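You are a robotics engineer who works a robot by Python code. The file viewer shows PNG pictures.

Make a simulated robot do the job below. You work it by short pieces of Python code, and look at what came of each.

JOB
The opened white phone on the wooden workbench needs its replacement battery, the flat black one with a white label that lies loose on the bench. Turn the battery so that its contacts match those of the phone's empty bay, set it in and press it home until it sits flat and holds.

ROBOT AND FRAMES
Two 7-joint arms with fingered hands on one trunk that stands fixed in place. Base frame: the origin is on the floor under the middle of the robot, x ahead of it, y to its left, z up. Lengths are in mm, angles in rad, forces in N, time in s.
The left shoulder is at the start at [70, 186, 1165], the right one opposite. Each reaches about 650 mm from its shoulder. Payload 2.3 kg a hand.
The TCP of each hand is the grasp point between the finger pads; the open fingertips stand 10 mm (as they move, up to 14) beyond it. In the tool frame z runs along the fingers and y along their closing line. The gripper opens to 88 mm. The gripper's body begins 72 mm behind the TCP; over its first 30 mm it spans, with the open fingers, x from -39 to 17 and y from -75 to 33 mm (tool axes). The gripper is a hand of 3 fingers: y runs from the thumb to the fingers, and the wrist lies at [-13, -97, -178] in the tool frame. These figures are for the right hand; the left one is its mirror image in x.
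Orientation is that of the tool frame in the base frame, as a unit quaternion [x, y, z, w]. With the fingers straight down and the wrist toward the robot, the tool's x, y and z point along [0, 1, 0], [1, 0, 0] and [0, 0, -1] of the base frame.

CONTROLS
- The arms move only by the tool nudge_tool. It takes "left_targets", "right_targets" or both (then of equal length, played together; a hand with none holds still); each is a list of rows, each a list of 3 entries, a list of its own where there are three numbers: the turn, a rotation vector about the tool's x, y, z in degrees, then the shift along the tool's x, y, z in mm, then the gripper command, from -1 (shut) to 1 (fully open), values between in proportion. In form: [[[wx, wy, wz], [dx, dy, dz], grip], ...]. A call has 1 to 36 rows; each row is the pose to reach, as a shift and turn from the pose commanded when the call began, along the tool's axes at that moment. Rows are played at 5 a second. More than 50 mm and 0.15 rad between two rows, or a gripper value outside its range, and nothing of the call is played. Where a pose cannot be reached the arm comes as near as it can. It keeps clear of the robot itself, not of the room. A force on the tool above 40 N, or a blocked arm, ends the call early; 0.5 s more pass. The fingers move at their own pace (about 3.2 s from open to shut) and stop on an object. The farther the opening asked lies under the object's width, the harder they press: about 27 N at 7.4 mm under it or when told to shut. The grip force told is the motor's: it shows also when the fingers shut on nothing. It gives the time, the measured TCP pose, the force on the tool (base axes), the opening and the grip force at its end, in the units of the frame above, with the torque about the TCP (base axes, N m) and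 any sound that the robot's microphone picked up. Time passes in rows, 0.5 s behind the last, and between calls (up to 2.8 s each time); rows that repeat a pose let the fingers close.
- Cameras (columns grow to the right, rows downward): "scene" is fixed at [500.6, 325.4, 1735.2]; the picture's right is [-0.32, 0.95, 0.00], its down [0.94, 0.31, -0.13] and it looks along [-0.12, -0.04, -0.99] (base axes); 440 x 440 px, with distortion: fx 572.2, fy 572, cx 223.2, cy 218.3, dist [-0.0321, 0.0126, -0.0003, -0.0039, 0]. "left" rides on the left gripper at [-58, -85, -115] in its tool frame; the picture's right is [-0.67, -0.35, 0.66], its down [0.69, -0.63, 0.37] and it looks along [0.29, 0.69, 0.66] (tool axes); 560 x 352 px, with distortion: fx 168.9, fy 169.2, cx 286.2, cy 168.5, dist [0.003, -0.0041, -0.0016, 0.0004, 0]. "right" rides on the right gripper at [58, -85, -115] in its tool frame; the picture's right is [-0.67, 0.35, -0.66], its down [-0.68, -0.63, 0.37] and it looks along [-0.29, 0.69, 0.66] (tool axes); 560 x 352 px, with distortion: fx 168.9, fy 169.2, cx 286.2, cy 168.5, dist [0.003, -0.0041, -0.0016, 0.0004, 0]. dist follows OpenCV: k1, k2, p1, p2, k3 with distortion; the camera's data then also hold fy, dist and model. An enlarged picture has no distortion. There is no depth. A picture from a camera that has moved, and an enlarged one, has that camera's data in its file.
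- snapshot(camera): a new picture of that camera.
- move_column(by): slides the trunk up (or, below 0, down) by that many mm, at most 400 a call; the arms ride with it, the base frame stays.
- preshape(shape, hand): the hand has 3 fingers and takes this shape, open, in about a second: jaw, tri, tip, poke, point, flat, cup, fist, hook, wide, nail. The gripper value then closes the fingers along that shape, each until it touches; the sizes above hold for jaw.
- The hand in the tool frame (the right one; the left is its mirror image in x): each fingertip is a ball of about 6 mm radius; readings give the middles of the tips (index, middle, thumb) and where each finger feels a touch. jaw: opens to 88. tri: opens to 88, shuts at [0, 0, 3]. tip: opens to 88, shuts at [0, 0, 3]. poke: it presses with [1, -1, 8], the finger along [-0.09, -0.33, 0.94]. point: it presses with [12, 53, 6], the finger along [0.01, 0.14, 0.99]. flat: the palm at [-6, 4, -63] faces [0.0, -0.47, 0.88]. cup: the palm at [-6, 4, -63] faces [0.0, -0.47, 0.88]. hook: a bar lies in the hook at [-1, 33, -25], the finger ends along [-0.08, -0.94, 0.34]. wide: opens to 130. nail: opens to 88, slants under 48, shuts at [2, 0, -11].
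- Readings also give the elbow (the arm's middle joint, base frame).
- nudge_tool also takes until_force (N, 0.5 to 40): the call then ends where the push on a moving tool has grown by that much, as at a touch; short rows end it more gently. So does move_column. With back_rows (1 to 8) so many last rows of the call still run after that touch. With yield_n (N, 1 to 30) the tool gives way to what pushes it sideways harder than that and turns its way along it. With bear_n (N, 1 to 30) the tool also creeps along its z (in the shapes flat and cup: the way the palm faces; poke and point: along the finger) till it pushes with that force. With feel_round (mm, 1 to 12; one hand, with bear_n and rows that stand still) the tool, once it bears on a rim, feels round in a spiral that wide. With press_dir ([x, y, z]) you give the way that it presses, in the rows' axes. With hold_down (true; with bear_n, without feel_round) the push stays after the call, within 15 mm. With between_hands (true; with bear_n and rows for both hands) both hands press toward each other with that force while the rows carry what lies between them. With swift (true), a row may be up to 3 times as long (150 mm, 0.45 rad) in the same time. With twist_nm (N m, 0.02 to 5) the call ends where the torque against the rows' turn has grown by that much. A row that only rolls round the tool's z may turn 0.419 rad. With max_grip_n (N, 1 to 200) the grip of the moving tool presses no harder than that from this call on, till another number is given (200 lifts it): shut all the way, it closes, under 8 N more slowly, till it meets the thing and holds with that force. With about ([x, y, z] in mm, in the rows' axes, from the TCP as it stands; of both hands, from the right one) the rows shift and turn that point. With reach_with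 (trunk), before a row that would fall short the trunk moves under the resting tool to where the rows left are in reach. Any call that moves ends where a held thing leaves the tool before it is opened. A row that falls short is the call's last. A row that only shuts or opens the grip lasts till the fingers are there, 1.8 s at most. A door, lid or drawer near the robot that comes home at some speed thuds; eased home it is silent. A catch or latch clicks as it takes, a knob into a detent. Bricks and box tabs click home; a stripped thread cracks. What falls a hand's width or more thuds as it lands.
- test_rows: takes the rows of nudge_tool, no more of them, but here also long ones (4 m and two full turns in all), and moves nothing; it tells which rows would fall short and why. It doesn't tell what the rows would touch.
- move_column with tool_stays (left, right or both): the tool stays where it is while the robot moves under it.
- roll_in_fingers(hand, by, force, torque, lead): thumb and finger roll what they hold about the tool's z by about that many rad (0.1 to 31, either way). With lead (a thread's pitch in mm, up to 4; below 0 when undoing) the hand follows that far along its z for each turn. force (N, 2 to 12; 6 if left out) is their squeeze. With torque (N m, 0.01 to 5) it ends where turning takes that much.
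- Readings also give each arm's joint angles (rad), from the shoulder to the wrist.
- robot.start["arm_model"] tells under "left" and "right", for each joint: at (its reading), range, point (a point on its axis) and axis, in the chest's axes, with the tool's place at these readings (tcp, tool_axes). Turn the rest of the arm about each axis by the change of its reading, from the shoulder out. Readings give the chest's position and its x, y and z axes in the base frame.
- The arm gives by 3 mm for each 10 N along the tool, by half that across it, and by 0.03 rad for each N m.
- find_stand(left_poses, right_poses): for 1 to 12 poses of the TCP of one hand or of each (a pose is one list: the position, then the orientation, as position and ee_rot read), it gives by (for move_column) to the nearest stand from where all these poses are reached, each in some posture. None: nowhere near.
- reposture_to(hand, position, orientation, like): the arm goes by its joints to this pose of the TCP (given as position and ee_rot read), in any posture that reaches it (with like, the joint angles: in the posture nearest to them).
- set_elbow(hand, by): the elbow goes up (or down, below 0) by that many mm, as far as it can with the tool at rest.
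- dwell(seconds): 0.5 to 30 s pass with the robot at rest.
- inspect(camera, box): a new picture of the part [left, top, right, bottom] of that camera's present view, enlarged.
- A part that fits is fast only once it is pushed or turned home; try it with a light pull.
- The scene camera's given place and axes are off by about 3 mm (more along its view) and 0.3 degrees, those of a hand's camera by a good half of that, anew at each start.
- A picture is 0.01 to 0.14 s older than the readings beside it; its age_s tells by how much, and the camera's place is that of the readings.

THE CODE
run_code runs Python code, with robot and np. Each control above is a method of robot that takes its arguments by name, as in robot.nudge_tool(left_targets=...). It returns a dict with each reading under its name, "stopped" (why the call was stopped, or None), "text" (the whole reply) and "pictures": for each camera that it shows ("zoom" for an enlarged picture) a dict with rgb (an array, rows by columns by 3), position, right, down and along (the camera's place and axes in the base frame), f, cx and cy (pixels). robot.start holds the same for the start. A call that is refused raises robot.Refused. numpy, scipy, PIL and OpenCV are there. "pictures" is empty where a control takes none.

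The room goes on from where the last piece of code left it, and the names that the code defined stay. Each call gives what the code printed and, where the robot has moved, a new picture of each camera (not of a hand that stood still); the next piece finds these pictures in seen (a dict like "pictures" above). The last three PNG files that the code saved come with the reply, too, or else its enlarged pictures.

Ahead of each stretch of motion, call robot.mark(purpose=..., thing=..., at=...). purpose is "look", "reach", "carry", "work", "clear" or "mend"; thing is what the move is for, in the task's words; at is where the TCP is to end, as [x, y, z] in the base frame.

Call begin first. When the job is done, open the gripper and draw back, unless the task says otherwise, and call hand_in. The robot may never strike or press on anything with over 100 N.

Request:
begin()

```text
The code runs in /workdir/runs/start0.
clock: 0.0
left_position: [313.5, 330.4, 1059.9]
left_ee_rot: [0.707, 0.707, -0.002, 0.0]
left_contact_force: [-0.2, 0.8, -0.4]
left_ft_torque: [-0.03, 0.0, -0.03]
left_gripper_width: 87.5
left_grip_force: 0.1
left_shape: jaw
left_fingertips: [[-4.8, 49.0, 2.3], [8.7, 50.1, 2.5], [0.2, -50.3, 1.4]]
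left_joint angles: [2.691, -0.14, -1.066, 2.297, -1.681, 0.951, 1.141]
left_elbow: [177.7, 175.3, 1366.0]
right_position: [323.5, 61.3, 1057.5]
right_ee_rot: [0.707, 0.708, -0.002, 0.0]
right_contact_force: [-0.2, 0.2, -0.6]
right_ft_torque: [0.03, -0.01, 0.02]
right_gripper_width: 87.4
right_grip_force: 0.0
right_shape: jaw
right_fingertips: [[5.3, 49.3, 2.6], [-8.4, 50.1, 3.2], [-0.2, -50.4, 0.8]]
right_joint angles: [2.346, -0.066, 1.325, 1.943, 1.599, 1.288, -1.152]
right_elbow: [235.6, -150.0, 1319.0]
trunk travel left (down, up): [-723.0, 117.0]
chest position: [4.2, 2.3, 1165.1]
chest axes: [[1.0, 0.0004, -0.0037], [-0.0004, 1.0, -0.002], [0.0037, 0.002, 1.0]]
at 0 s; pictures: scene, right, left
```

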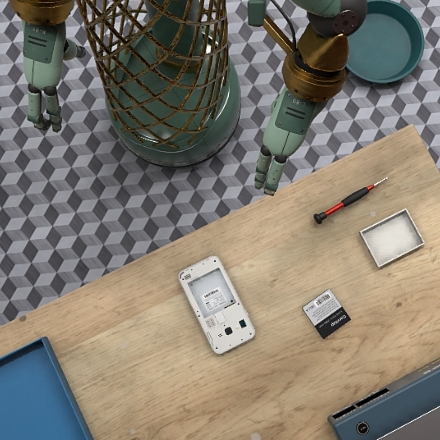

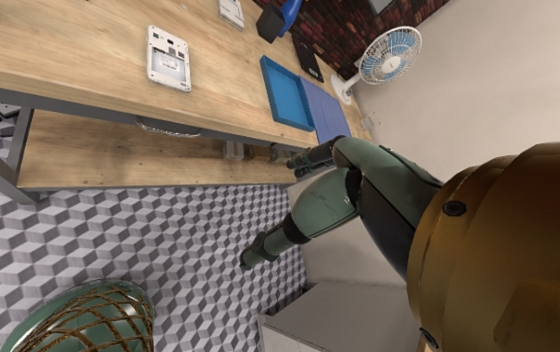

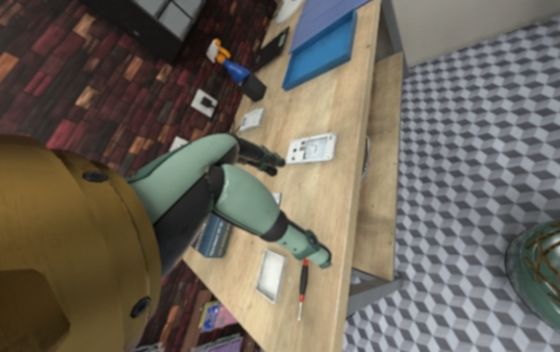

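```python
from PIL import Image
import cv2
def save(p,name):
    Image.fromarray(p['rgb'] if isinstance(p,dict) else p).save(name)
print(robot.start.keys())
print(robot.start['arm_model'])
for k,v in robot.start['pictures'].items():
    print(k,{a:b for a,b in v.items() if a!='rgb'})
z1=robot.inspect(camera='scene',box=[165,250,275,360])['pictures']['zoom']
z2=robot.inspect(camera='scene',box=[290,277,364,351])['pictures']['zoom']
z3=robot.inspect(camera='scene',box=[176,255,250,329])['pictures']['zoom']
print({a:b for a,b in z1.items() if a!='rgb'}, z1['rgb'].shape)
```

```text
dict_keys(['stopped', 'text', 'clock', 'left_position', 'left_ee_rot', 'left_contact_force', 'left_ft_torque', 'left_gripper_width', 'left_grip_force', 'left_shape', 'left_fingertips', 'left_joint angles', 'left_elbow', 'right_position', 'right_ee_rot', 'right_contact_force', 'right_ft_torque', 'right_gripper_width', 'right_grip_force', 'right_shape', 'right_fingertips', 'right_joint angles', 'right_elbow', 'trunk travel left (down, up)', 'chest position', 'chest axes', 'pictures', 'arm_model'])
{'left': {'at': [2.692, -0.14015, -1.06692, 2.29703, -1.68023, 0.95173, 1.14162], 'range': [[-1.15192, 2.96706], [-0.40143, 2.56563], [-2.56563, 2.56563], [0.03491, 2.51327], [-2.86234, 2.86234], [-2.00713, 2.00713], [-3.00197, 3.00197]], 'point': [[65.7, 129.8, 0.2], [65.7, 183.6, 0.3], [95.0, 173.9, 61.6], [174.7, 171.2, 202.5], [195.0, 232.2, 171.4], [206.7, 338.8, 76.0], [240.0, 339.0, 32.2]], 'axis': [[0.0, -1.0, -0.002], [-0.9022, -0.0009, 0.4312], [-0.427, 0.1415, -0.8931], [-0.7611, 0.4771, 0.4395], [-0.0815, -0.7425, 0.6649], [-0.7229, -0.4152, -0.5523], [-0.6062, -0.0027, 0.7953]], 'slides': [False, False, False, False, False, False, False], 'tcp': [304.6, 326.7, -101.4], 'tool_axes': [[-0.0009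, 1.0, 0.0027], [1.0, 0.0009, 0.0055], [0.0055, 0.0027, -1.0]]}, 'right': {'at': [2.34642, -0.06702, 1.32523, 1.94203, 1.59907, 1.2877, -1.15227], 'range': [[-1.15192, 2.96706], [-0.40143, 2.56563], [-2.56563, 2.56563], [0.03491, 2.51327], [-2.86234, 2.86234], [-2.00713, 2.00713], [-3.00197, 3.00197]], 'point': [[65.7, -134.6, -0.3], [65.7, -188.3, -0.4], [114.4, -183.8, 47.7], [231.0, -151.0, 155.1], [237.7, -82.1, 137.5], [217.4, 44.0, 71.9], [250.8, 44.2, 28.2]], 'axis': [[0.0, -1.0, -0.002], [0.7028, 0.0015, -0.7114], [0.7098, 0.0655, 0.7014], [-0.6933, 0.2412, 0.6791], [-0.1413, 0.8785, -0.4563], [-0.726, -0.4054, -0.5556], [0.6068, 0.0027, -0.7949]], 'slides': [False, False, False, False, False, False, False], 'tcp': [315.4, 57.3, -105.3], 'tool_axes': [[-0.0007, 1.0, 0.0028], [1.0, 0.0007, 0.0062], [0.0062, 0.0028, -1.0]]}}
scene {'position': array([ 500.6,  325.4, 1735.2]), 'right': array([-0.3169,  0.9485,  0.    ]), 'down': array([ 0.9406,  0.3143, -0.1283]), 'along': array([-0.1217, -0.0407, -0.9917]), 'f': 572.2, 'cx': 223.2, 'cy': 218.3, 'fy': 572.0, 'dist': array([-0.0321,  0.0126, -0.0003, -0.0039,  0.    ]), 'model': 'radial', 'age_s': 0.081}
right {'position': array([ 238.8,  119. , 1175.3]), 'right': array([ 0.3495, -0.6692,  0.6558]), 'down': array([-0.6292, -0.6862, -0.3649]), 'along': array([ 0.6942, -0.285 , -0.6609]), 'f': 168.9, 'cx': 286.2, 'cy': 168.5, 'fy': 169.2, 'dist': array([ 0.003 , -0.0041, -0.0016,  0.0004,  0.    ]), 'model': 'radial', 'age_s': 0.049}
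left {'position': array([ 228.7,  273.5, 1176.5]), 'right': array([-0.349 , -0.6706, -0.6546]), 'down': array([-0.6305,  0.6847, -0.3653]), 'along': array([ 0.6932,  0.2852, -0.6618]), 'f': 168.9, 'cx': 286.2, 'cy': 168.5, 'fy': 169.2, 'dist': array([ 0.003 , -0.0041, -0.0016,  0.0004,  0.    ]), 'model': 'radial', 'age_s': 0.043}
{'position': array([ 500.6,  325.4, 1735.2]), 'right': array([-0.3169,  0.9485,  0.    ]), 'down': array([ 0.9406,  0.3143, -0.1283]), 'along': array([-0.1217, -0.0407, -0.9917]), 'f': 2277.6, 'cx': 231.9, 'cy': -126.1, 'age_s': 0.081} (440, 440, 3)
at 0 s; pictures: 002_zoom.png, 003_zoom.png, 004_zoom.png
```

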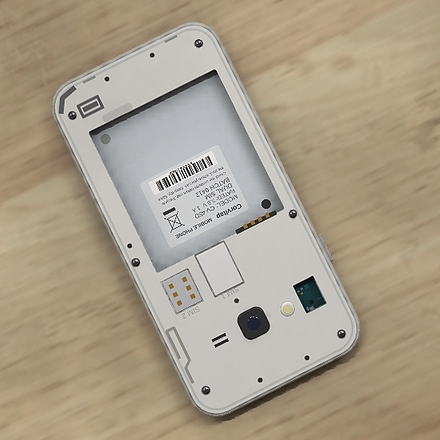

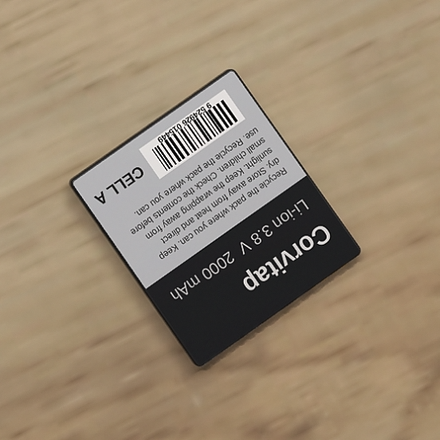

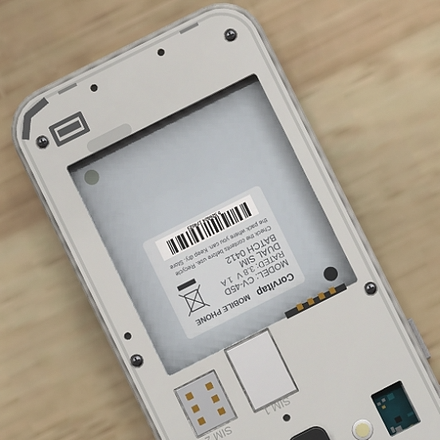

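```python
def up(p,name,box=None,s=2):
    im=Image.fromarray(p['rgb'])
    if box: im=im.crop(box)
    im.resize((im.width*s,im.height*s),Image.LANCZOS).save(name)
zr=robot.inspect(camera='right',box=[125,15,215,105])['pictures']['zoom']
zl=robot.inspect(camera='left',box=[260,120,350,210])['pictures']['zoom']
up(z2,'a.png',(180,180,400,400),4)
up(zr,'b.png');up(zl,'c.png')
print(zr['rgb'].shape)
```

```text
(350, 560, 3)
at 0 s; pictures: a.png, b.png, c.png
```

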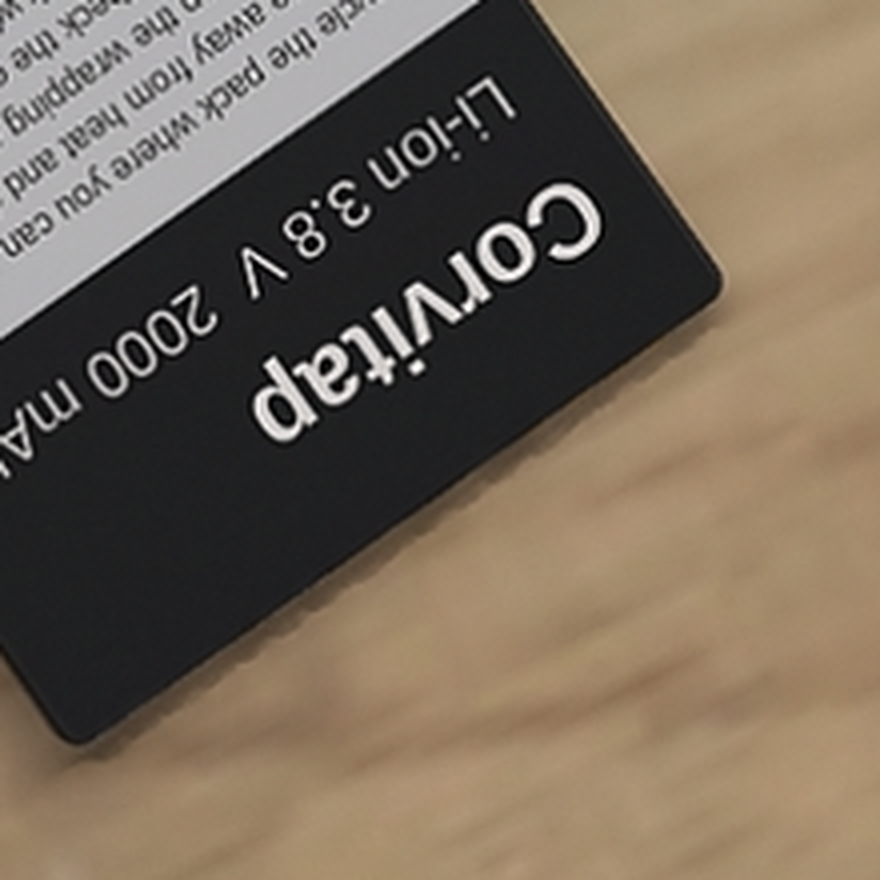

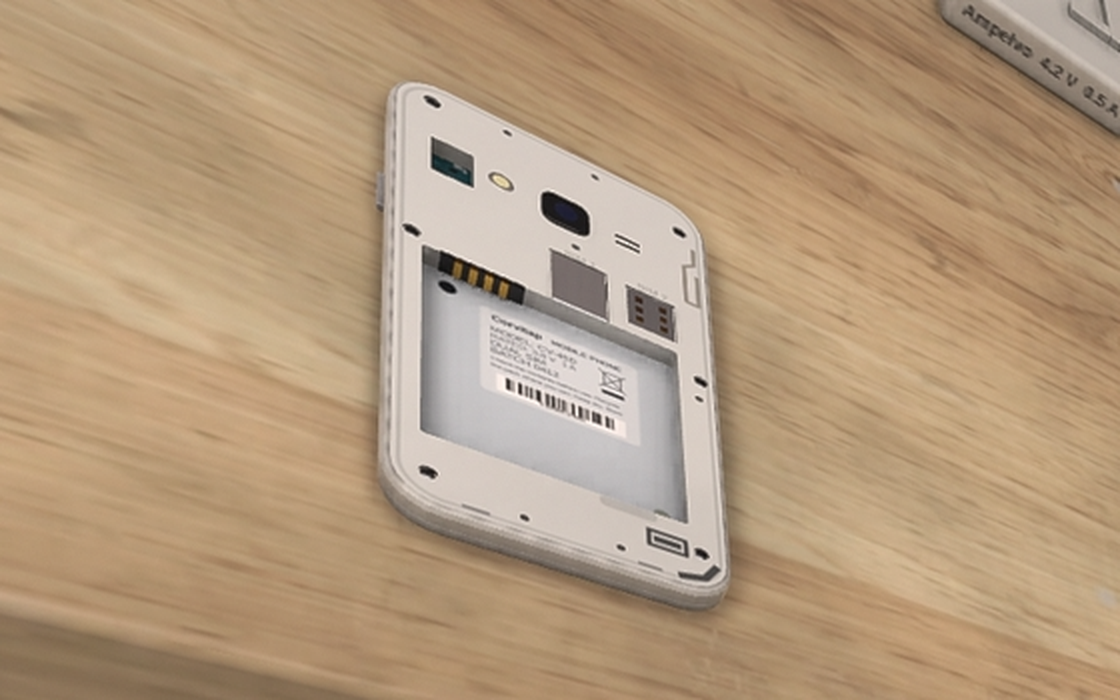

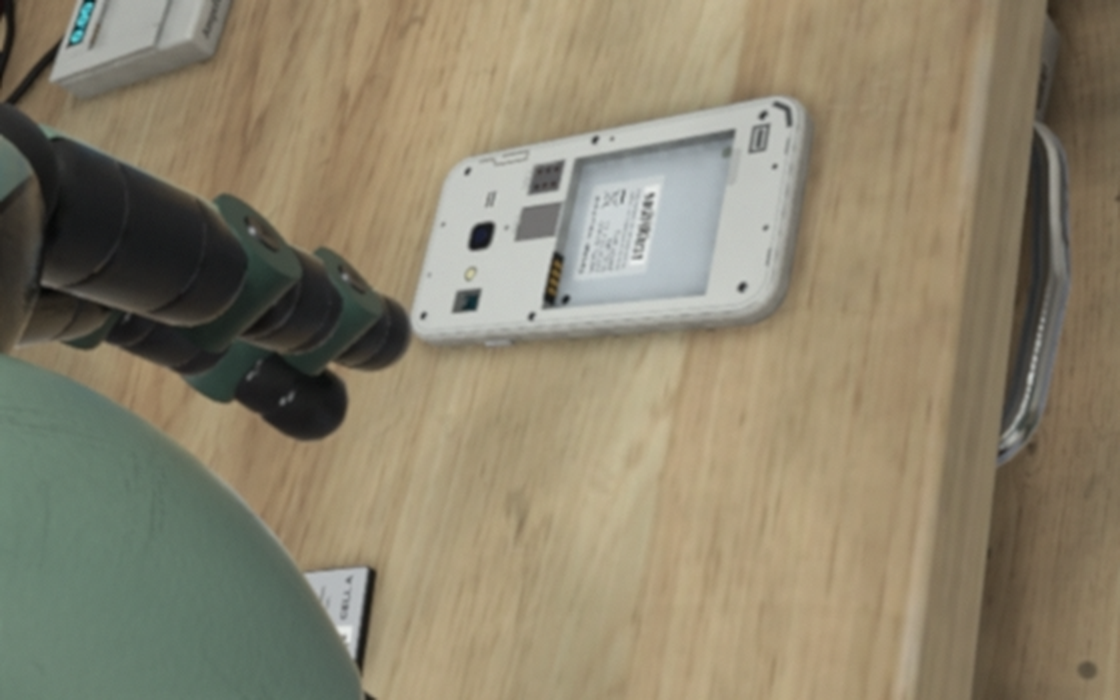

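```python
def ray(p,u,v):
    if 'dist' in p and p['dist'] is not None:
        K=np.array([[p['f'],0,p['cx']],[0,p.get('fy',p['f']),p['cy']],[0,0,1]])
        x,y=cv2.undistortPoints(np.array([[[u,v]]],float),K,np.array(p['dist']))[0,0]
    else:
        x=(u-p['cx'])/p['f'];y=(v-p['cy'])/p['f']
    d=np.array(p['along'])+x*np.array(p['right'])+y*np.array(p['down'])
    return np.array(p['position'],float),d/np.linalg.norm(d)
def tri(rs):
    A=np.zeros((3,3));b=np.zeros(3)
    for o,d in rs:
        M=np.eye(3)-np.outer(d,d);A+=M;b+=M@o
    X=np.linalg.solve(A,b)
    return X,[round(float(np.linalg.norm(np.cross(X-o,d))),2) for o,d in rs]
def onz(p,u,v,z):
    o,d=ray(p,u,v);return o+d*(z-o[2])/d[2]
def proj(p,X):
    X=np.array(X,float)-p['position']
    x=X@p['right']/(X@p['along']);y=X@p['down']/(X@p['along'])
    if 'dist' in p:
        k1,k2,p1,p2,k3=p['dist'];r2=x*x+y*y
        c=1+k1*r2+k2*r2*r2+k3*r2**3
        x,y=x*c+2*p1*x*y+p2*(r2+2*x*x),y*c+p1*(r2+2*y*y)+2*p2*x*y
    return np.array([p['cx']+p['f']*x,p['cy']+p.get('fy',p['f'])*y])
np.set_printoptions(precision=2,suppress=True)
S=[(198.5,43.5),(72,116),(292.5,214),(136,263),(342,334),(205.5,390)]
B=[(428,471),(702,554),(411,230),(701,382),(432,101),(679,232)]
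C=[(742,287),(763,115),(531,316),(595,140),(423,316),(467,171)]
for s,b,c in zip(S,B,C):
    r1=ray(z1,*s);r2=ray(zr,b[0]/2-.25,b[1]/2-.25);r3=ray(zl,c[0]/2-.25,c[1]/2-.25)
    print(tri([r1,r2,r3]),tri([r2,r3]),tri([r1,r2])[0],tri([r1,r3])[0])
up(z2,'a.png',None,2);up(z3,'b.png',None,2)
```

```text
(array([460.69, 299.18, 890.8 ]), [0.28, 0.47, 0.29]) (array([459.49, 298.77, 892.13]), [0.07, 0.07]) [460.73 299.36 890.71] [460.95 299.   890.45]
(array([500.98, 263.03, 890.54]), [0.3, 0.16, 0.43]) (array([499.97, 262.64, 891.59]), [0.05, 0.05]) [501.06 263.29 890.31] [501.06 262.96 890.48]
(array([508.9 , 352.02, 891.42]), [0.47, 0.58, 0.15]) (array([507.85, 351.72, 892.34]), [0.25, 0.25]) [508.89 352.07 891.23] [509.17 351.85 891.41]
(array([544.2 , 302.7 , 891.17]), [0.27, 0.07, 0.3]) (array([543.57, 302.35, 891.77]), [0.07, 0.07]) [544.24 302.88 891.  ] [544.21 302.69 891.24]
(array([544.32, 382.5 , 891.92]), [0.29, 0.3, 0.01]) (array([543.62, 382.26, 892.48]), [0.05, 0.05]) [544.32 382.51 891.93] [544.48 382.41 891.8 ]
(array([579.09, 341.55, 892.14]), [0.07, 0.22, 0.16]) (array([578.53, 341.35, 892.57]), [0.15, 0.15]) [579.1  341.63 891.96] [579.15 341.49 892.26]
at 0 s; pictures: a.png, b.png
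```

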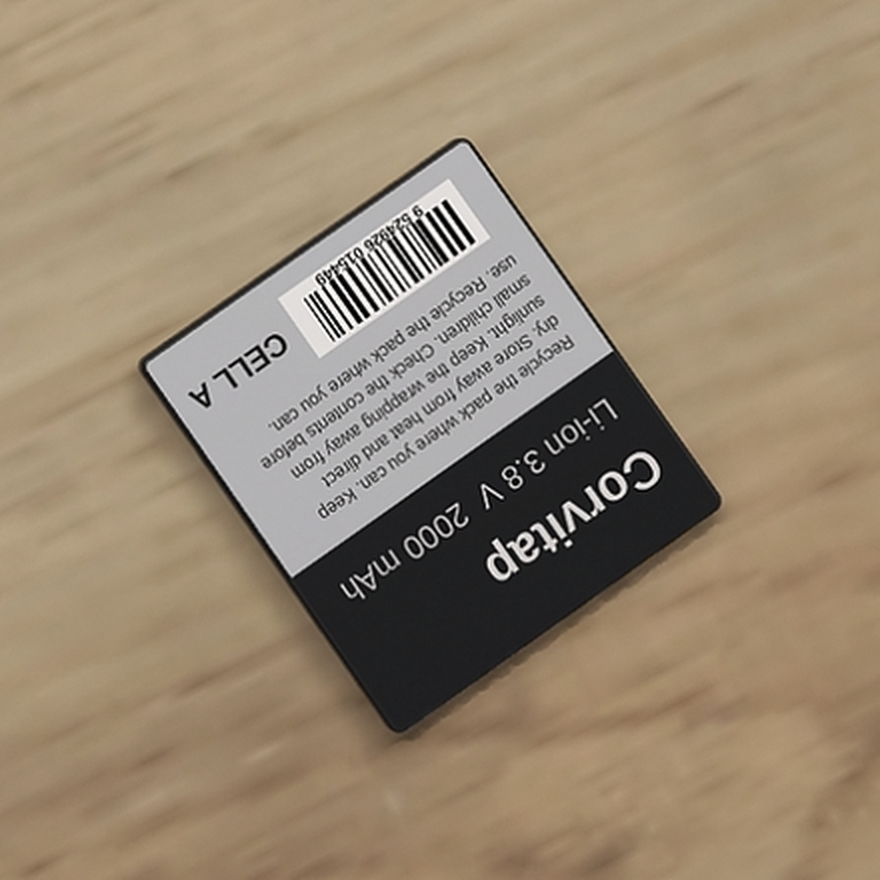

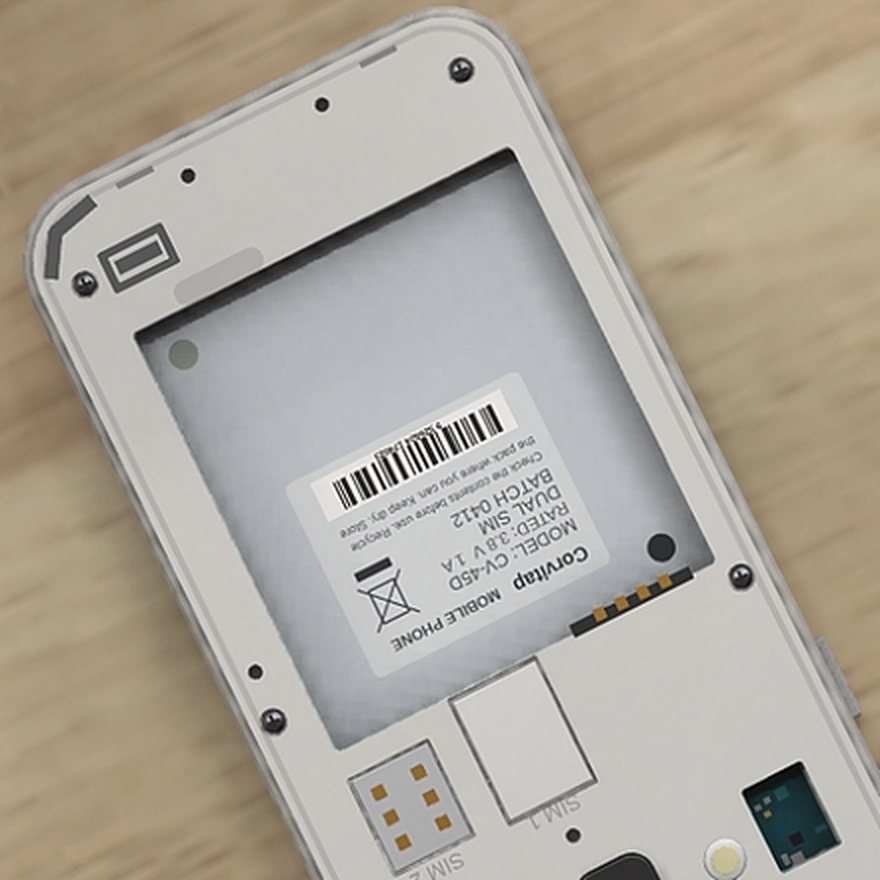

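```python
h=lambda t:(t[0]/2-.25,t[1]/2-.25)
bay=np.array([onz(z3,*h(t),891) for t in [(133,333),(512,146),(716,568),(336,751)]])
bat=np.array([onz(z2,*h(t),887) for t in [(136,363),(467,134),(725,505),(395,736)]])
def desc(q):
    print(q,'c',q.mean(0))
    for i in range(4):
        d=q[(i+1)%4]-q[i];print(round(np.linalg.norm(d),2),round(np.degrees(np.arctan2(d[1],d[0])),2))
desc(bay);desc(bat)
P0=robot.start['pictures']
for c in ['left','right']:
    print(c,[proj(P0[c],x) for x in bat])
zl2=robot.inspect(camera='left',box=[255,180,310,225])['pictures']['zoom']
zr2=robot.inspect(camera='right',box=[40,0,140,60])['pictures']['zoom']
up(zl2,'a.png');up(zr2,'b.png')
```

```text
[[504.56 270.97 891.  ]
 [467.81 308.12 891.  ]
 [509.01 348.44 891.  ]
 [544.91 311.16 891.  ]] c [506.57 309.67 891.  ]
52.25 134.68
57.64 44.38
51.74 -46.08
56.95 -135.11
[[485.56 441.6  887.  ]
 [445.36 472.43 887.  ]
 [478.99 516.35 887.  ]
 [518.96 485.75 887.  ]] c [482.22 479.03 887.  ]
50.65 142.52
55.32 52.56
50.34 -37.45
55.35 -127.11
left [array([281.  , 192.35]), array([277.94, 213.18]), array([262.62, 212.94]), array([266.05, 193.89])]
right [array([89.75,  0.11]), array([ 40.78, -18.62]), array([ 42.8 , -42.19]), array([ 87.83, -22.97])]
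at 0 s; pictures: a.png, b.png
```

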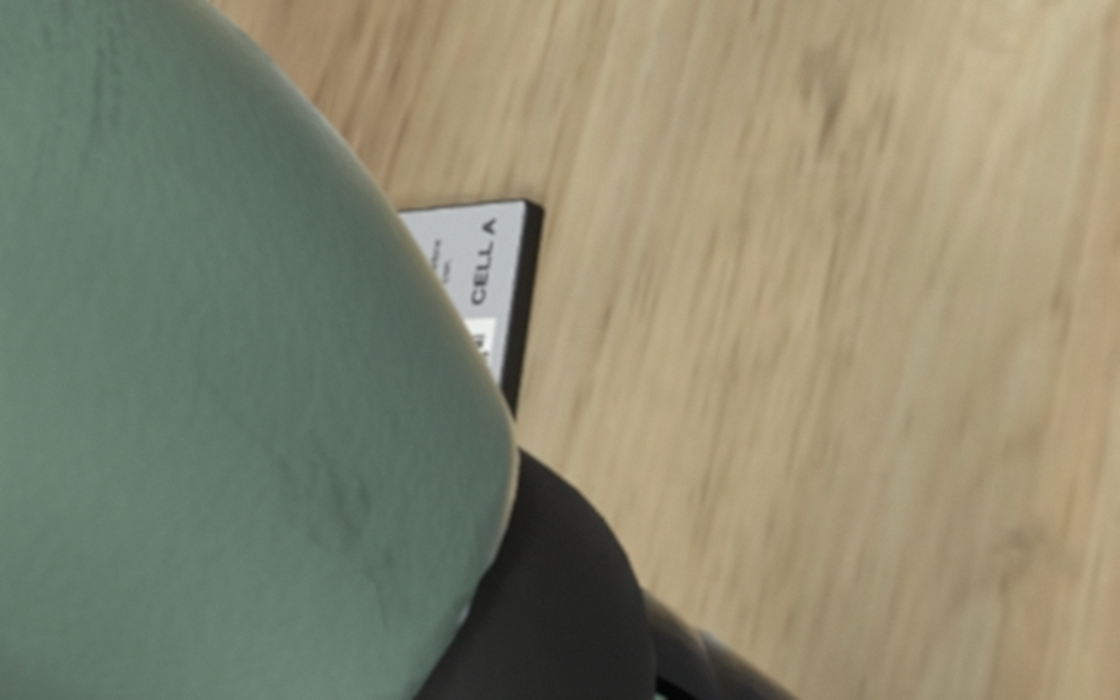

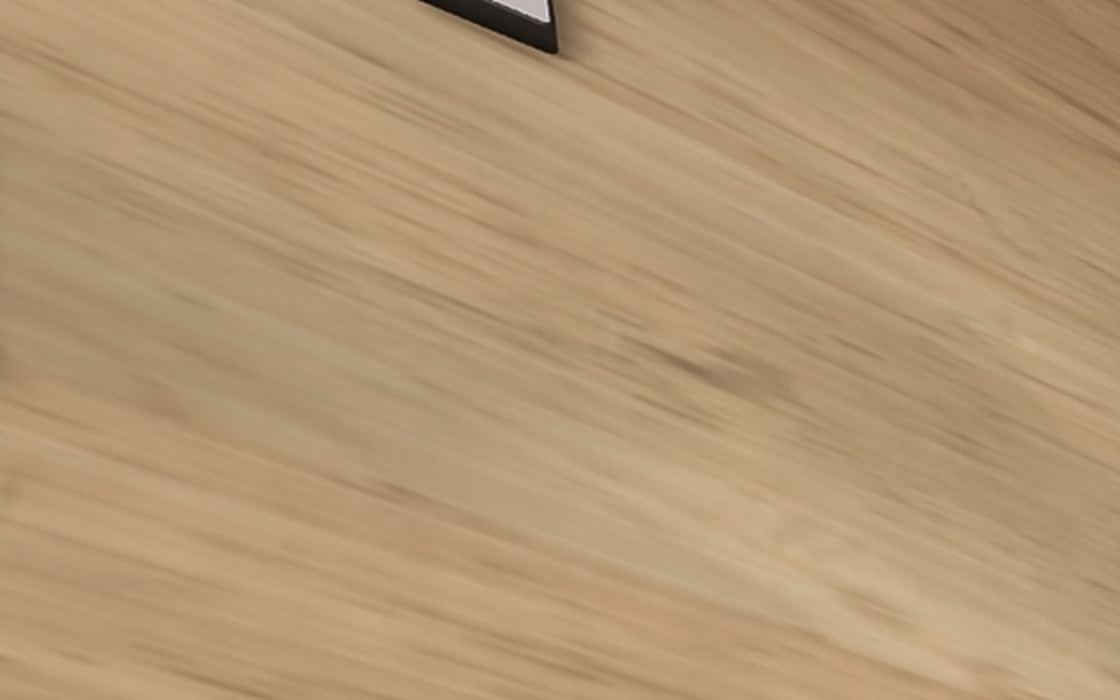

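```python
from scipy.spatial.transform import Rotation as Rot, Slerp
from scipy.ndimage import map_coordinates
print('label corner',tri([ray(z2,*h((146,366))),ray(zr2,*h((549,22))),ray(zl2,*h((524,202)))]))
print('bottom corner',tri([ray(z2,*h((139,364))),ray(zr2,*h((557,53))),ray(zl2,*h((543,207)))]))
def Rdown(yaw):
    a=np.radians(yaw);y=np.array([np.cos(a),np.sin(a),0]);z=np.array([0,0,-1.]);return np.column_stack([np.cross(y,z),y,z])
def pose(p,R): return list(map(float,p))+list(map(float,Rot.from_matrix(R).as_quat()))
for yb,yp in [(52.7,44.6),(-37.3,-45.4)]:
    for ps in ([pose([482,479,893],Rdown(yb))],[pose([506.5,309.7,900],Rdown(yp))],[pose([482,479,893],Rdown(yb)),pose([506.5,309.7,900],Rdown(yp)),pose([525,328,895],Rdown(yp))]):
        try: print(yb,robot.find_stand(left_poses=ps)['text'])
        except Exception as e: print(e)
zc=robot.inspect(camera='scene',box=[330,314,356,340])['pictures']['zoom']
zd=robot.inspect(camera='scene',box=[218,292,242,316])['pictures']['zoom']
ze=robot.inspect(camera='right',box=[146,40,176,60])['pictures']['zoom']
up(zc,'a.png');up(zd,'b.png');up(ze,'c.png')
```

```text
label corner (array([484.92, 443.41, 888.55]), [0.95, 0.62, 0.33])
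bottom corner (array([484.98, 442.99, 884.43]), [0.83, 0.5, 0.34])
52.7 by: -100.0
52.7 by: -100.0
52.7 by: -100.0
-37.3 by: None
-37.3 by: None
-37.3 by: None
at 0 s; pictures: scene, a.png, b.png, c.png
```

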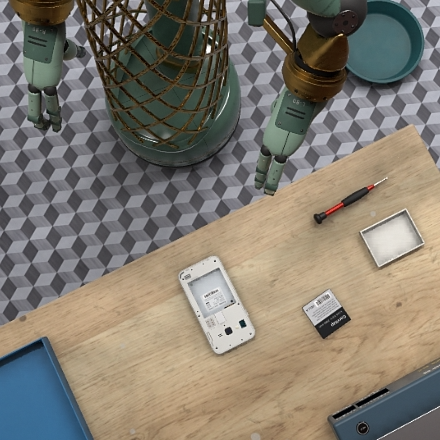

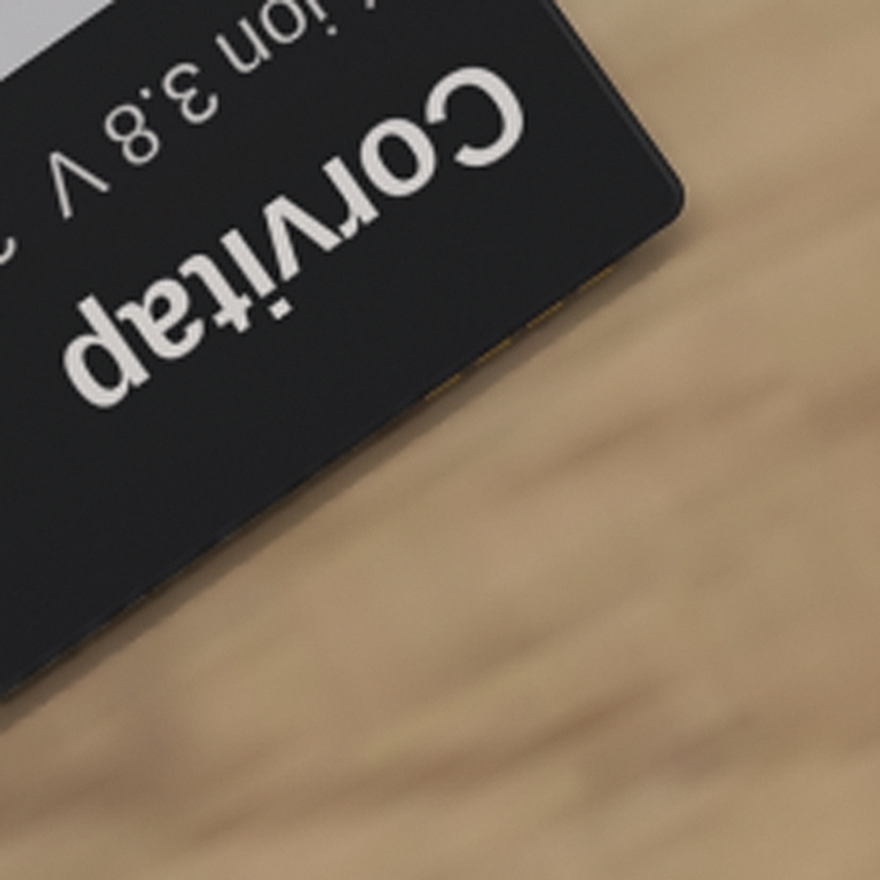

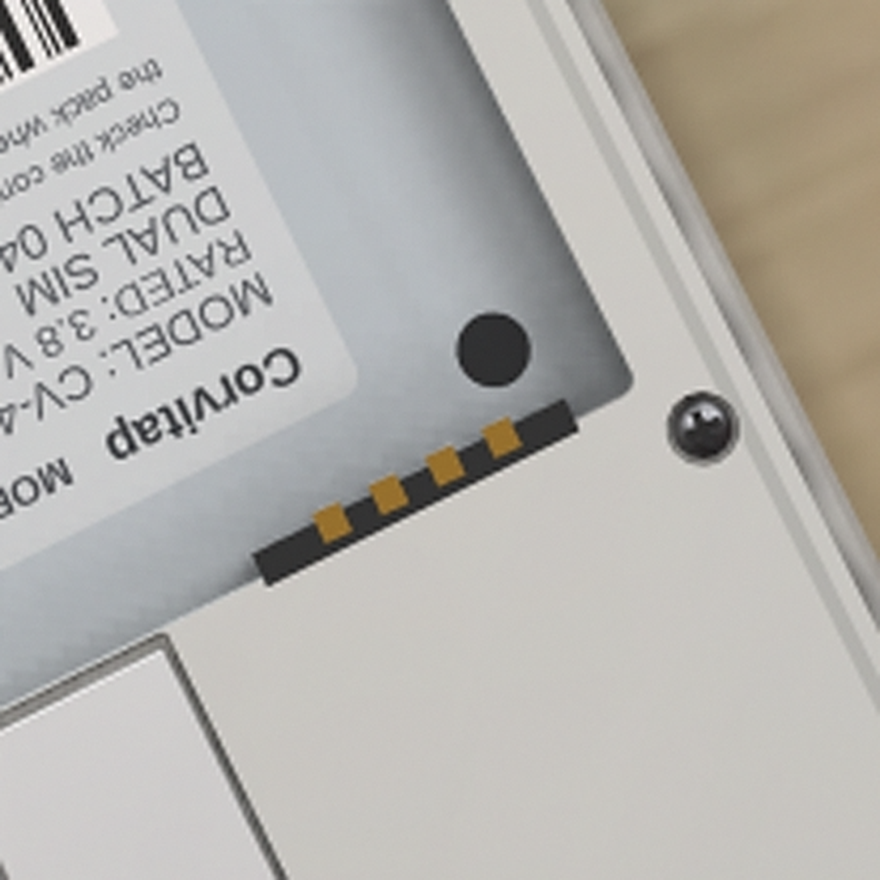

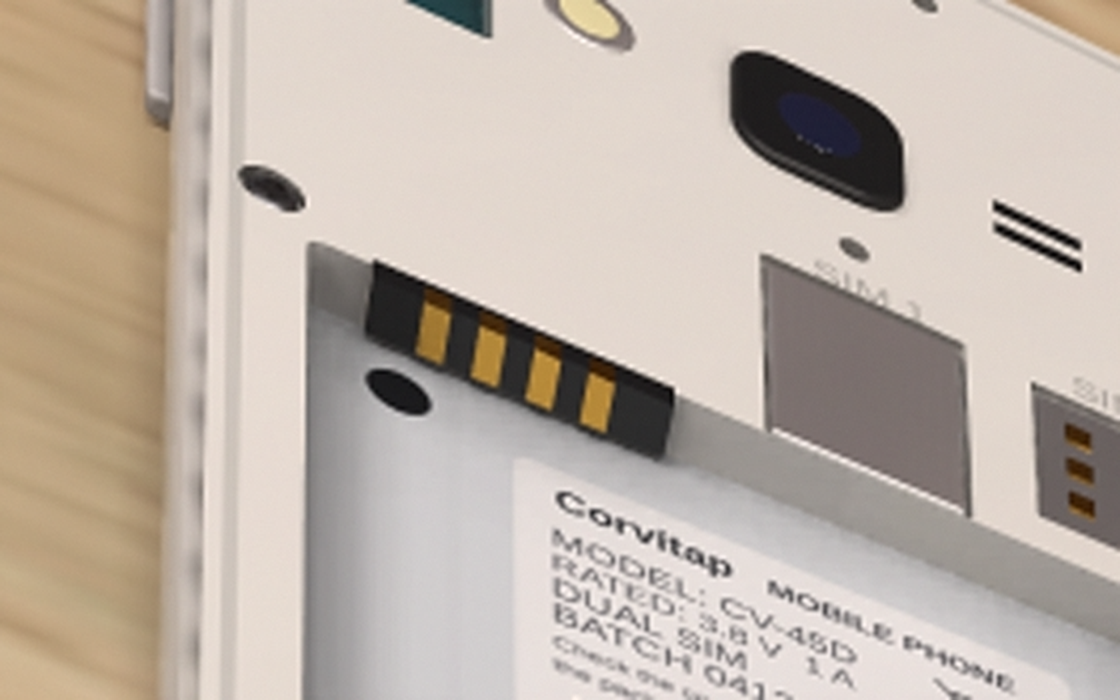

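```python
def projN(p,X):
    X=np.asarray(X,float)-p['position']
    z=X@p['along'];return np.stack([p['cx']+p['f']*(X@p['right'])/z,p['cy']+p['f']*(X@p['down'])/z],-1)
def ortho(p,c,yaw,half=40,s=10):
    a=np.radians(yaw);u=np.array([np.cos(a),np.sin(a),0]);v=np.array([-np.sin(a),np.cos(a),0])
    g=(np.arange(2*half*s)+.5)/s-half
    X=np.array(c)[None,None]-g[:,None,None]*u-g[None,:,None]*v   # up = +u, left = +v
    m=projN(p,X).astype(np.float32)
    return cv2.remap(p['rgb'],m[...,0],m[...,1],cv2.INTER_CUBIC)
def edge(p,A,B,sign,w=1.2,n=30,t0=.1,t1=.9):
    g=p['rgb'].astype(float).mean(2);A=np.array(A);B=np.array(B)
    d=(B-A)/np.linalg.norm(B-A);nn=np.array([-d[1],d[0],0])
    ss=np.linspace(-w,w,int(w*50)+1);pts=[]
    for t in np.linspace(t0,t1,n):
        prof=0
        for e in (-.4,-.2,0,.2,.4):
            X=A+(B-A)*t+d*e+ss[:,None]*nn;m=projN(p,X)
            prof=prof+map_coordinates(g,[m[:,1],m[:,0]],order=3,mode='nearest')
        gr=np.gradient(prof);gr=gr*sign if sign else abs(gr)
        pts.append(A+(B-A)*t+ss[np.argmax(gr)]*nn)
    pts=np.array(pts)
    for _ in range(3):
        c=pts.mean(0);dd=np.linalg.svd(pts-c)[2][0];dd*=np.sign(dd@d)
        r=np.linalg.norm(np.cross(pts-c,dd),axis=1);pts=pts[r<=max(2.2*np.sqrt((r**2).mean()),.03)]
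    return c,dd,np.sqrt((r**2).mean())
def quad(p,q,sign,**k):
    L=[edge(p,q[i],q[(i+1)%4],sign,**k) for i in range(4)]
    print([round(l[2],3) for l in L])
    return np.array([tri([L[i-1][:2],L[i][:2]])[0] for i in range(4)])
bat[:,2]=888
bat=np.array([onz(z2,*h(t),888) for t in [(136,363),(467,134),(725,505),(395,736)]])
batq=quad(z2,bat,1,w=.6);desc(batq)
bayq=quad(z3,bay,1,w=.8);desc(bayq)
save(np.hstack([ortho(z2,batq.mean(0),52.7),ortho(z3,bayq.mean(0),44.5)]),'a.png')

def cur(r): return np.array(r['left_position'],float),Rot.from_quat(r['left_ee_rot']).as_matrix()
def rows_from(p0,R0,poses):
    return [[list(map(float,np.degrees(Rot.from_matrix(R0.T@R).as_rotvec()))),list(map(float,R0.T@(np.array(p)-p0))),float(g)] for p,R,g in poses]
p0,R0=cur(robot.start)
print(robot.test_rows(left_targets=rows_from(p0,R0,[([482,479,930],Rdown(52.7),.6),([482,479,895],Rdown(52.7),.6),([482,479,930],Rdown(52.7),.6),([506.5,309.7,930],Rdown(44.5),.6),([506.5,309.7,900],Rdown(44.5),.6)]))['text'])
```

```text
[np.float64(0.016), np.float64(0.012), np.float64(0.018), np.float64(0.025)]
[[485.62 441.22 888.  ]
 [445.35 471.79 888.  ]
 [478.81 516.16 888.  ]
 [519.14 485.62 888.  ]] c [482.23 478.7  888.  ]
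50.56 142.8
55.57 52.98
50.59 -37.14
55.63 -127.05
[np.float64(0.015), np.float64(0.022), np.float64(0.338), np.float64(0.037)]
[[504.62 270.9  891.  ]
 [467.72 307.88 891.  ]
 [508.73 348.75 891.  ]
 [545.18 311.41 891.  ]] c [506.56 309.74 891.  ]
52.25 134.94
57.9 44.9
52.18 -45.7
57.32 -135.03
left hand would fall short: row 4, 5 (row 4: the arm would meet the other arm; short by 72.0 mm and 0.052 rad; another posture of the arm reaches the last pose; with reach_with the robot looks for a place from which the rows are in reach)
left fingertips at the last pose, as now bent (base frame): [[543.0, 341.0, 900.0], [534.0, 351.0, 899.0], [469.0, 275.0, 900.0]]
at 0 s; pictures: scene, a.png
```

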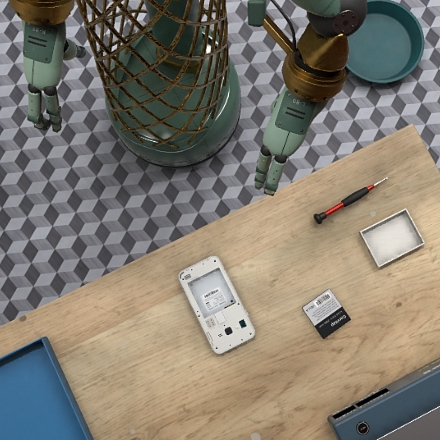

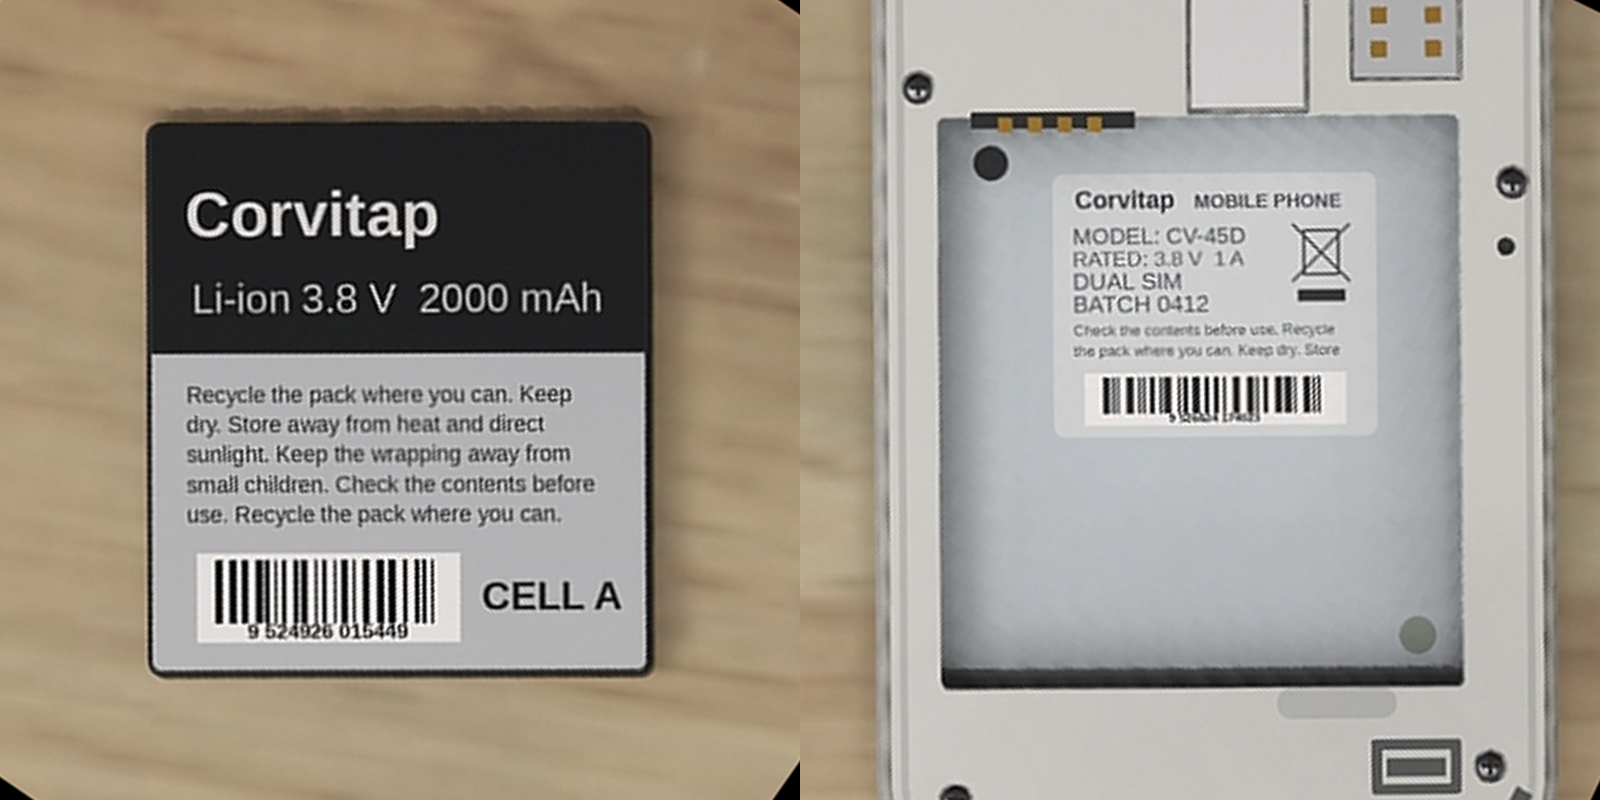

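```python
from scipy.optimize import least_squares
AM=robot.start['arm_model']
def fk(q,side='left',chest=np.array([4.2,2.3,1165.1])):
    m=AM[side];R=np.eye(3);t=np.zeros(3);pts=[]
    for i in range(7):
        p=np.array(m['point'][i]);a=np.array(m['axis'][i]);a=a/np.linalg.norm(a)
        pts.append(R@p+t)
        Ri=Rot.from_rotvec(a*(q[i]-m['at'][i])).as_matrix()
        t=R@(p-Ri@p)+t;R=R@Ri
    return R@np.array(m['tcp'])+t+chest,R@np.array(m['tool_axes']).T,np.array(pts)+chest
lo,hi=np.array(AM['left']['range']).T
def ik(p,R,q0,chest=np.array([4.2,2.3,1165.1])):
    def f(q):
        P,Q,_=fk(q,chest=chest);return np.r_[P-p,200*Rot.from_matrix(Q@R.T).as_rotvec(),.05*(q-q0)]
    s=least_squares(f,np.clip(q0,lo+.01,hi-.01),bounds=(lo,hi));return s.x,np.linalg.norm(s.fun[:6])
q=np.array(AM['left']['at'])
print(fk(q)[0],fk(np.array(AM['right']['at']),'right')[2])
way=[(p0,0),(np.array([482,479,930.]),53),(np.array([482,479,895.]),53),(np.array([482,479,930.]),53),(np.array([506.5,309.7,930]),45),(np.array([506.5,309.7,903]),45)]
for (a,ya),(b,yb) in zip(way,way[1:]):
    for t in np.linspace(0,1,8)[1:]:
        q,e=ik(a+(b-a)*t,Rdown(ya+(yb-ya)*t),q)
    print(b,q,round(e,2),fk(q)[2][[3,4,5]].tolist())
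pr0=np.array(robot.start['right_position']);Rr0=Rot.from_quat(robot.start['right_ee_rot']).as_matrix()
L=[(w,Rdown(y),.6) for w,y in way[1:]]
for d in ([0,-40,0],[0,-80,0],[0,-120,0],[0,-180,0]):
    Rr=[(pr0+d,Rr0,1)]*len(L)
    print(d,robot.test_rows(left_targets=rows_from(p0,R0,L),right_targets=rows_from(pr0,Rr0,Rr))['text'])
```

```text
[ 308.8  329.  1063.7] [[  69.9 -132.3 1164.8]
 [  69.9 -186.  1164.7]
 [ 118.6 -181.5 1212.8]
 [ 235.2 -148.7 1320.2]
 [ 241.9  -79.8 1302.6]
 [ 221.6   46.3 1237. ]
 [ 255.    46.5 1193.3]]
[482. 479. 930.] [ 1.63  0.17 -1.12  0.93 -1.79  0.6   2.95] 0.0 [[291.92041674031594, 245.99953023201476, 1168.817915826355], [344.3772575760961, 292.1924695745491, 1154.1621250108933], [413.49784558283636, 409.1390284696259, 1107.8214660146857]]
[482. 479. 895.] [ 1.52  0.21 -1.09  0.85 -1.77  0.55  2.99] 0.0 [[289.01895008252893, 252.8653616645571, 1144.933469622618], [342.40748854822505, 296.3656591887902, 1126.0208263435813], [413.49483794740206, 409.1393129129462, 1072.8202456972813]]
[482. 479. 930.] [ 1.63  0.17 -1.12  0.93 -1.79  0.6   2.95] 0.0 [[291.92124548263854, 245.99679911036623, 1168.8120890255905], [344.377989034, 292.1901187437316, 1154.1571486559933], [413.49791768781085, 409.1390443323489, 1107.821479171673]]
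[506.5 309.7 930. ] [ 1.74 -0.4  -1.01  1.38 -1.74  0.49  2.97] 0.0 [[287.3876235751372, 115.7213007235698, 1191.6894309852512], [345.3771120463186, 150.48075636491672, 1168.6829216809706], [428.9402793420687, 250.05291489157983, 1107.8208454935486]]
[506.5 309.7 903. ] [ 1.68 -0.37 -0.99  1.33 -1.7   0.43  2.97] 0.0 [[290.23150981016886, 120.72173714949376, 1176.4728065521076], [347.37559089695895, 153.7769211288957, 1149.2292970712374], [428.9407377070135, 250.052807544889, 1080.8210335304268]]
[0, -40, 0] every row is in reach
left fingertips at the last pose, as now bent (base frame): [[543.0, 341.0, 903.0], [533.0, 351.0, 902.0], [469.0, 274.0, 903.0]]
right fingertips at the last pose, as now bent (base frame): [[371.0, 25.0, 1056.0], [372.0, 11.0, 1055.0], [272.0, 20.0, 1057.0]]
[0, -80, 0] every row is in reach
left fingertips at the last pose, as now bent (base frame): [[543.0, 341.0, 903.0], [533.0, 351.0, 902.0], [469.0, 274.0, 903.0]]
right fingertips at the last pose, as now bent (base frame): [[371.0, -15.0, 1056.0], [372.0, -29.0, 1055.0], [272.0, -20.0, 1057.0]]
[0, -120, 0] every row is in reach
left fingertips at the last pose, as now bent (base frame): [[543.0, 341.0, 903.0], [533.0, 351.0, 902.0], [469.0, 274.0, 903.0]]
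right fingertips at the last pose, as now bent (base frame): [[371.0, -55.0, 1056.0], [372.0, -69.0, 1055.0], [272.0, -60.0, 1057.0]]
[0, -180, 0] every row is in reach
left fingertips at the last pose, as now bent (base frame): [[543.0, 341.0, 903.0], [533.0, 351.0, 902.0], [469.0, 274.0, 903.0]]
right fingertips at the last pose, as now bent (base frame): [[371.0, -115.0, 1055.0], [372.0, -129.0, 1054.0], [272.0, -120.0, 1056.0]]
at 0 s; pictures: scene
```

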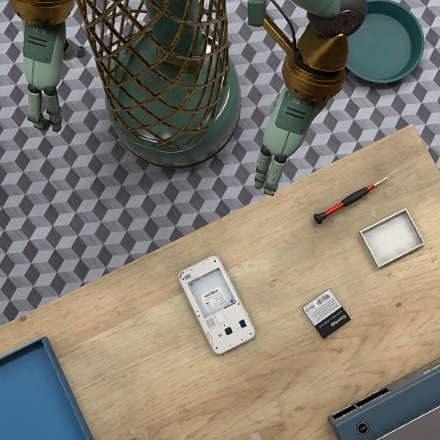

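```python
def ease(n):
    t=np.arange(1,n+1)/n;return t*t*(3-2*t)
def seg(pa,Ra,pb,Rb,ga,gb,n):
    rv=Rot.from_matrix(Ra.T@Rb).as_rotvec();pa=np.array(pa,float);pb=np.array(pb,float)
    return [(pa+(pb-pa)*s,Ra@Rot.from_rotvec(rv*s).as_matrix(),ga+(gb-ga)*s) for s in ease(n)]
G=lambda w:w/44-1
def show(r,side='left'):
    print('\n'.join(l for l in r['text'].split('\n') if not l.startswith('right_' if side=='left' else 'zz') ))
    p,R=cur(r);print('yaw',round(np.degrees(np.arctan2(R[1,1],R[0,1])),2),'z',R[:,2].round(4).tolist(),'tips',(p+np.array(r['left_fingertips'])@R.T).round(1).tolist())
pH=np.array([482.3,479,925]);RH=Rdown(52.9)
L=rows_from(p0,R0,seg(p0,R0,pH,RH,1,G(66),13))
Rr=rows_from(pr0,Rr0,seg(pr0,Rr0,pr0+[0,-65,0],Rdown(12),1,1,13))
t=robot.test_rows(left_targets=L+rows_from(p0,R0,[(w,Rdown(y),.6) for w,y in way[2:]]),right_targets=Rr+[Rr[-1]]*4)['text'];print(t)
if t.startswith('every row'):
    robot.mark(purpose='reach',thing='replacement battery',at=pH.tolist())
    r=robot.nudge_tool(left_targets=L,right_targets=Rr);show(r,'both')
    cmd=(pH,RH)
```

```text
every row is in reach
left fingertips at the last pose, as now bent (base frame): [[543.0, 341.0, 903.0], [533.0, 351.0, 902.0], [469.0, 274.0, 903.0]]
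right fingertips at the last pose, as now bent (base frame): [[369.0, 10.0, 1056.0], [373.0, -3.0, 1055.0], [273.0, -15.0, 1057.0]]
clock: 3.8
left_position: [481.8, 477.4, 927.5]
left_ee_rot: [0.319, 0.948, -0.001, 0.0]
left_contact_force: [0.5, 0.3, -0.4]
left_ft_torque: [0.01, 0.01, 0.0]
left_gripper_width: 67.6
left_grip_force: 0.0
left_shape: jaw
left_fingertips: [[-4.4, 40.0, 3.4], [9.2, 39.4, 3.7], [0.0, -40.7, 3.2]]
left_joint angles: [1.693, 0.169, -1.033, 1.012, -1.829, 0.541, 2.887]
left_elbow: [290.1, 247.0, 1181.0]
right_position: [321.9, -5.2, 1057.4]
right_ee_rot: [0.629, 0.777, 0.004, 0.0]
right_contact_force: [0.1, -0.6, -0.4]
right_ft_torque: [-0.01, 0.03, 0.02]
right_gripper_width: 87.6
right_grip_force: 0.0
right_shape: jaw
right_fingertips: [[5.3, 49.3, 2.6], [-8.4, 50.1, 3.2], [-0.2, -50.4, 0.8]]
right_joint angles: [2.367, 0.312, 1.257, 2.302, 1.443, 1.157, -1.307]
right_elbow: [231.8, -235.4, 1320.7]
left joints allow a turn about the tool's z of: [0.873, 0.0]
right joints allow a turn about the tool's z of: [5.585, -1.047]
trunk travel left (down, up): [-723.0, 117.0]
chest position: [5.1, 2.3, 1165.6]
chest axes: [[1.0, 0.0, -0.005], [0.0, 1.0, -0.0019], [0.005, 0.0019, 1.0]]
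yaw 52.8 z [-0.0006, -0.0019, -1.0] tips [[509.5, 506.6, 924.0], [498.3, 514.3, 923.7], [457.2, 445.0, 924.4]]
at 4 s; pictures: scene, right, left
```

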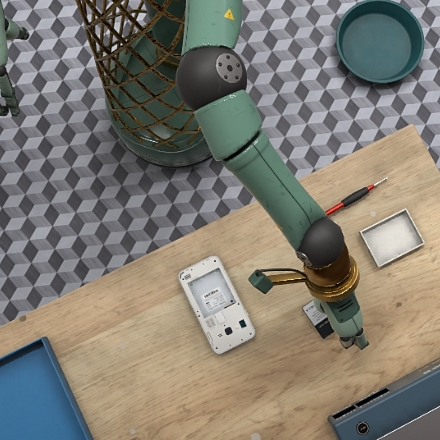

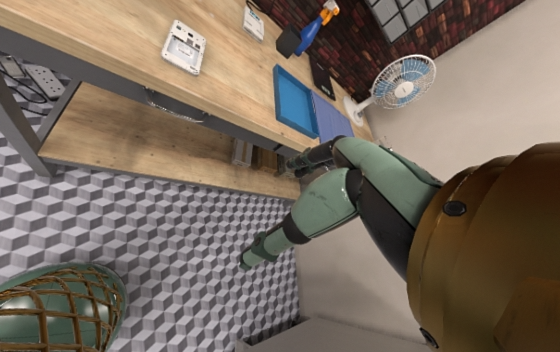

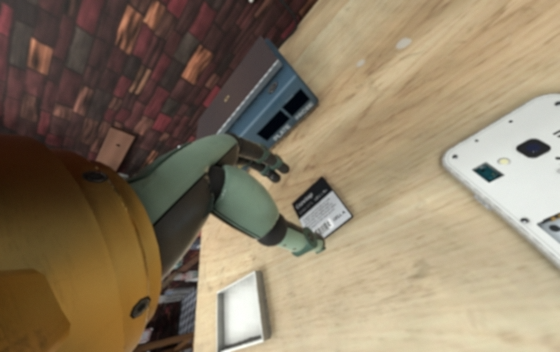

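```python
ri=robot.inspect(camera='left',box=[262,160,382,260]);zh=ri['pictures']['zoom'];print(ri['text'])
zh2=robot.inspect(camera='left',box=[285,172,360,248])['pictures']['zoom']
zs=robot.inspect(camera='scene',box=[295,280,375,360])['pictures']['zoom']
zp=robot.inspect(camera='left',box=[430,90,560,270])['pictures']['zoom']
print({a:b for a,b in zh2.items() if a!='rgb'})
def overlay(p,name,polys=(),pts=(),s=2):
    im=cv2.resize(p['rgb'],None,fx=s,fy=s,interpolation=cv2.INTER_LANCZOS4)
    for q,col in polys:
        m=(projN(p,q)+.5)*s-.5
        cv2.polylines(im,[np.round(m*16).astype(np.int32)],True,col,1,cv2.LINE_AA,4)
    for X,rad in pts:
        m=(projN(p,X)+.5)*s-.5;d=(np.array(X)-p['position'])@p['along']
        cv2.circle(im,tuple(int(v) for v in np.round(m*16)),int(16*s*p['f']*rad/d),(255,255,0),1,cv2.LINE_AA,4)
    save(im,name)
p,R=cur(r);tips=p+np.array(r['left_fingertips'])@R.T
overlay(zh,'a.png',[(batq,(255,0,0))],[(t,6) for t in tips])
overlay(zs,'c.png',[(batq,(255,0,0))],[(t,6) for t in tips])
up(zh2,'b.png')
```

```text
3.50 times; it has an f, cx and cy of its own
{'position': array([ 477.4,  375.8, 1043. ]), 'right': array([ 0.32, -0.68, -0.66]), 'down': array([-0.93, -0.09, -0.36]), 'along': array([ 0.19,  0.73, -0.66]), 'f': 777.4, 'cx': 112.8, 'cy': -16.2, 'age_s': 0.025}
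at 4 s; pictures: a.png, c.png, b.png
```

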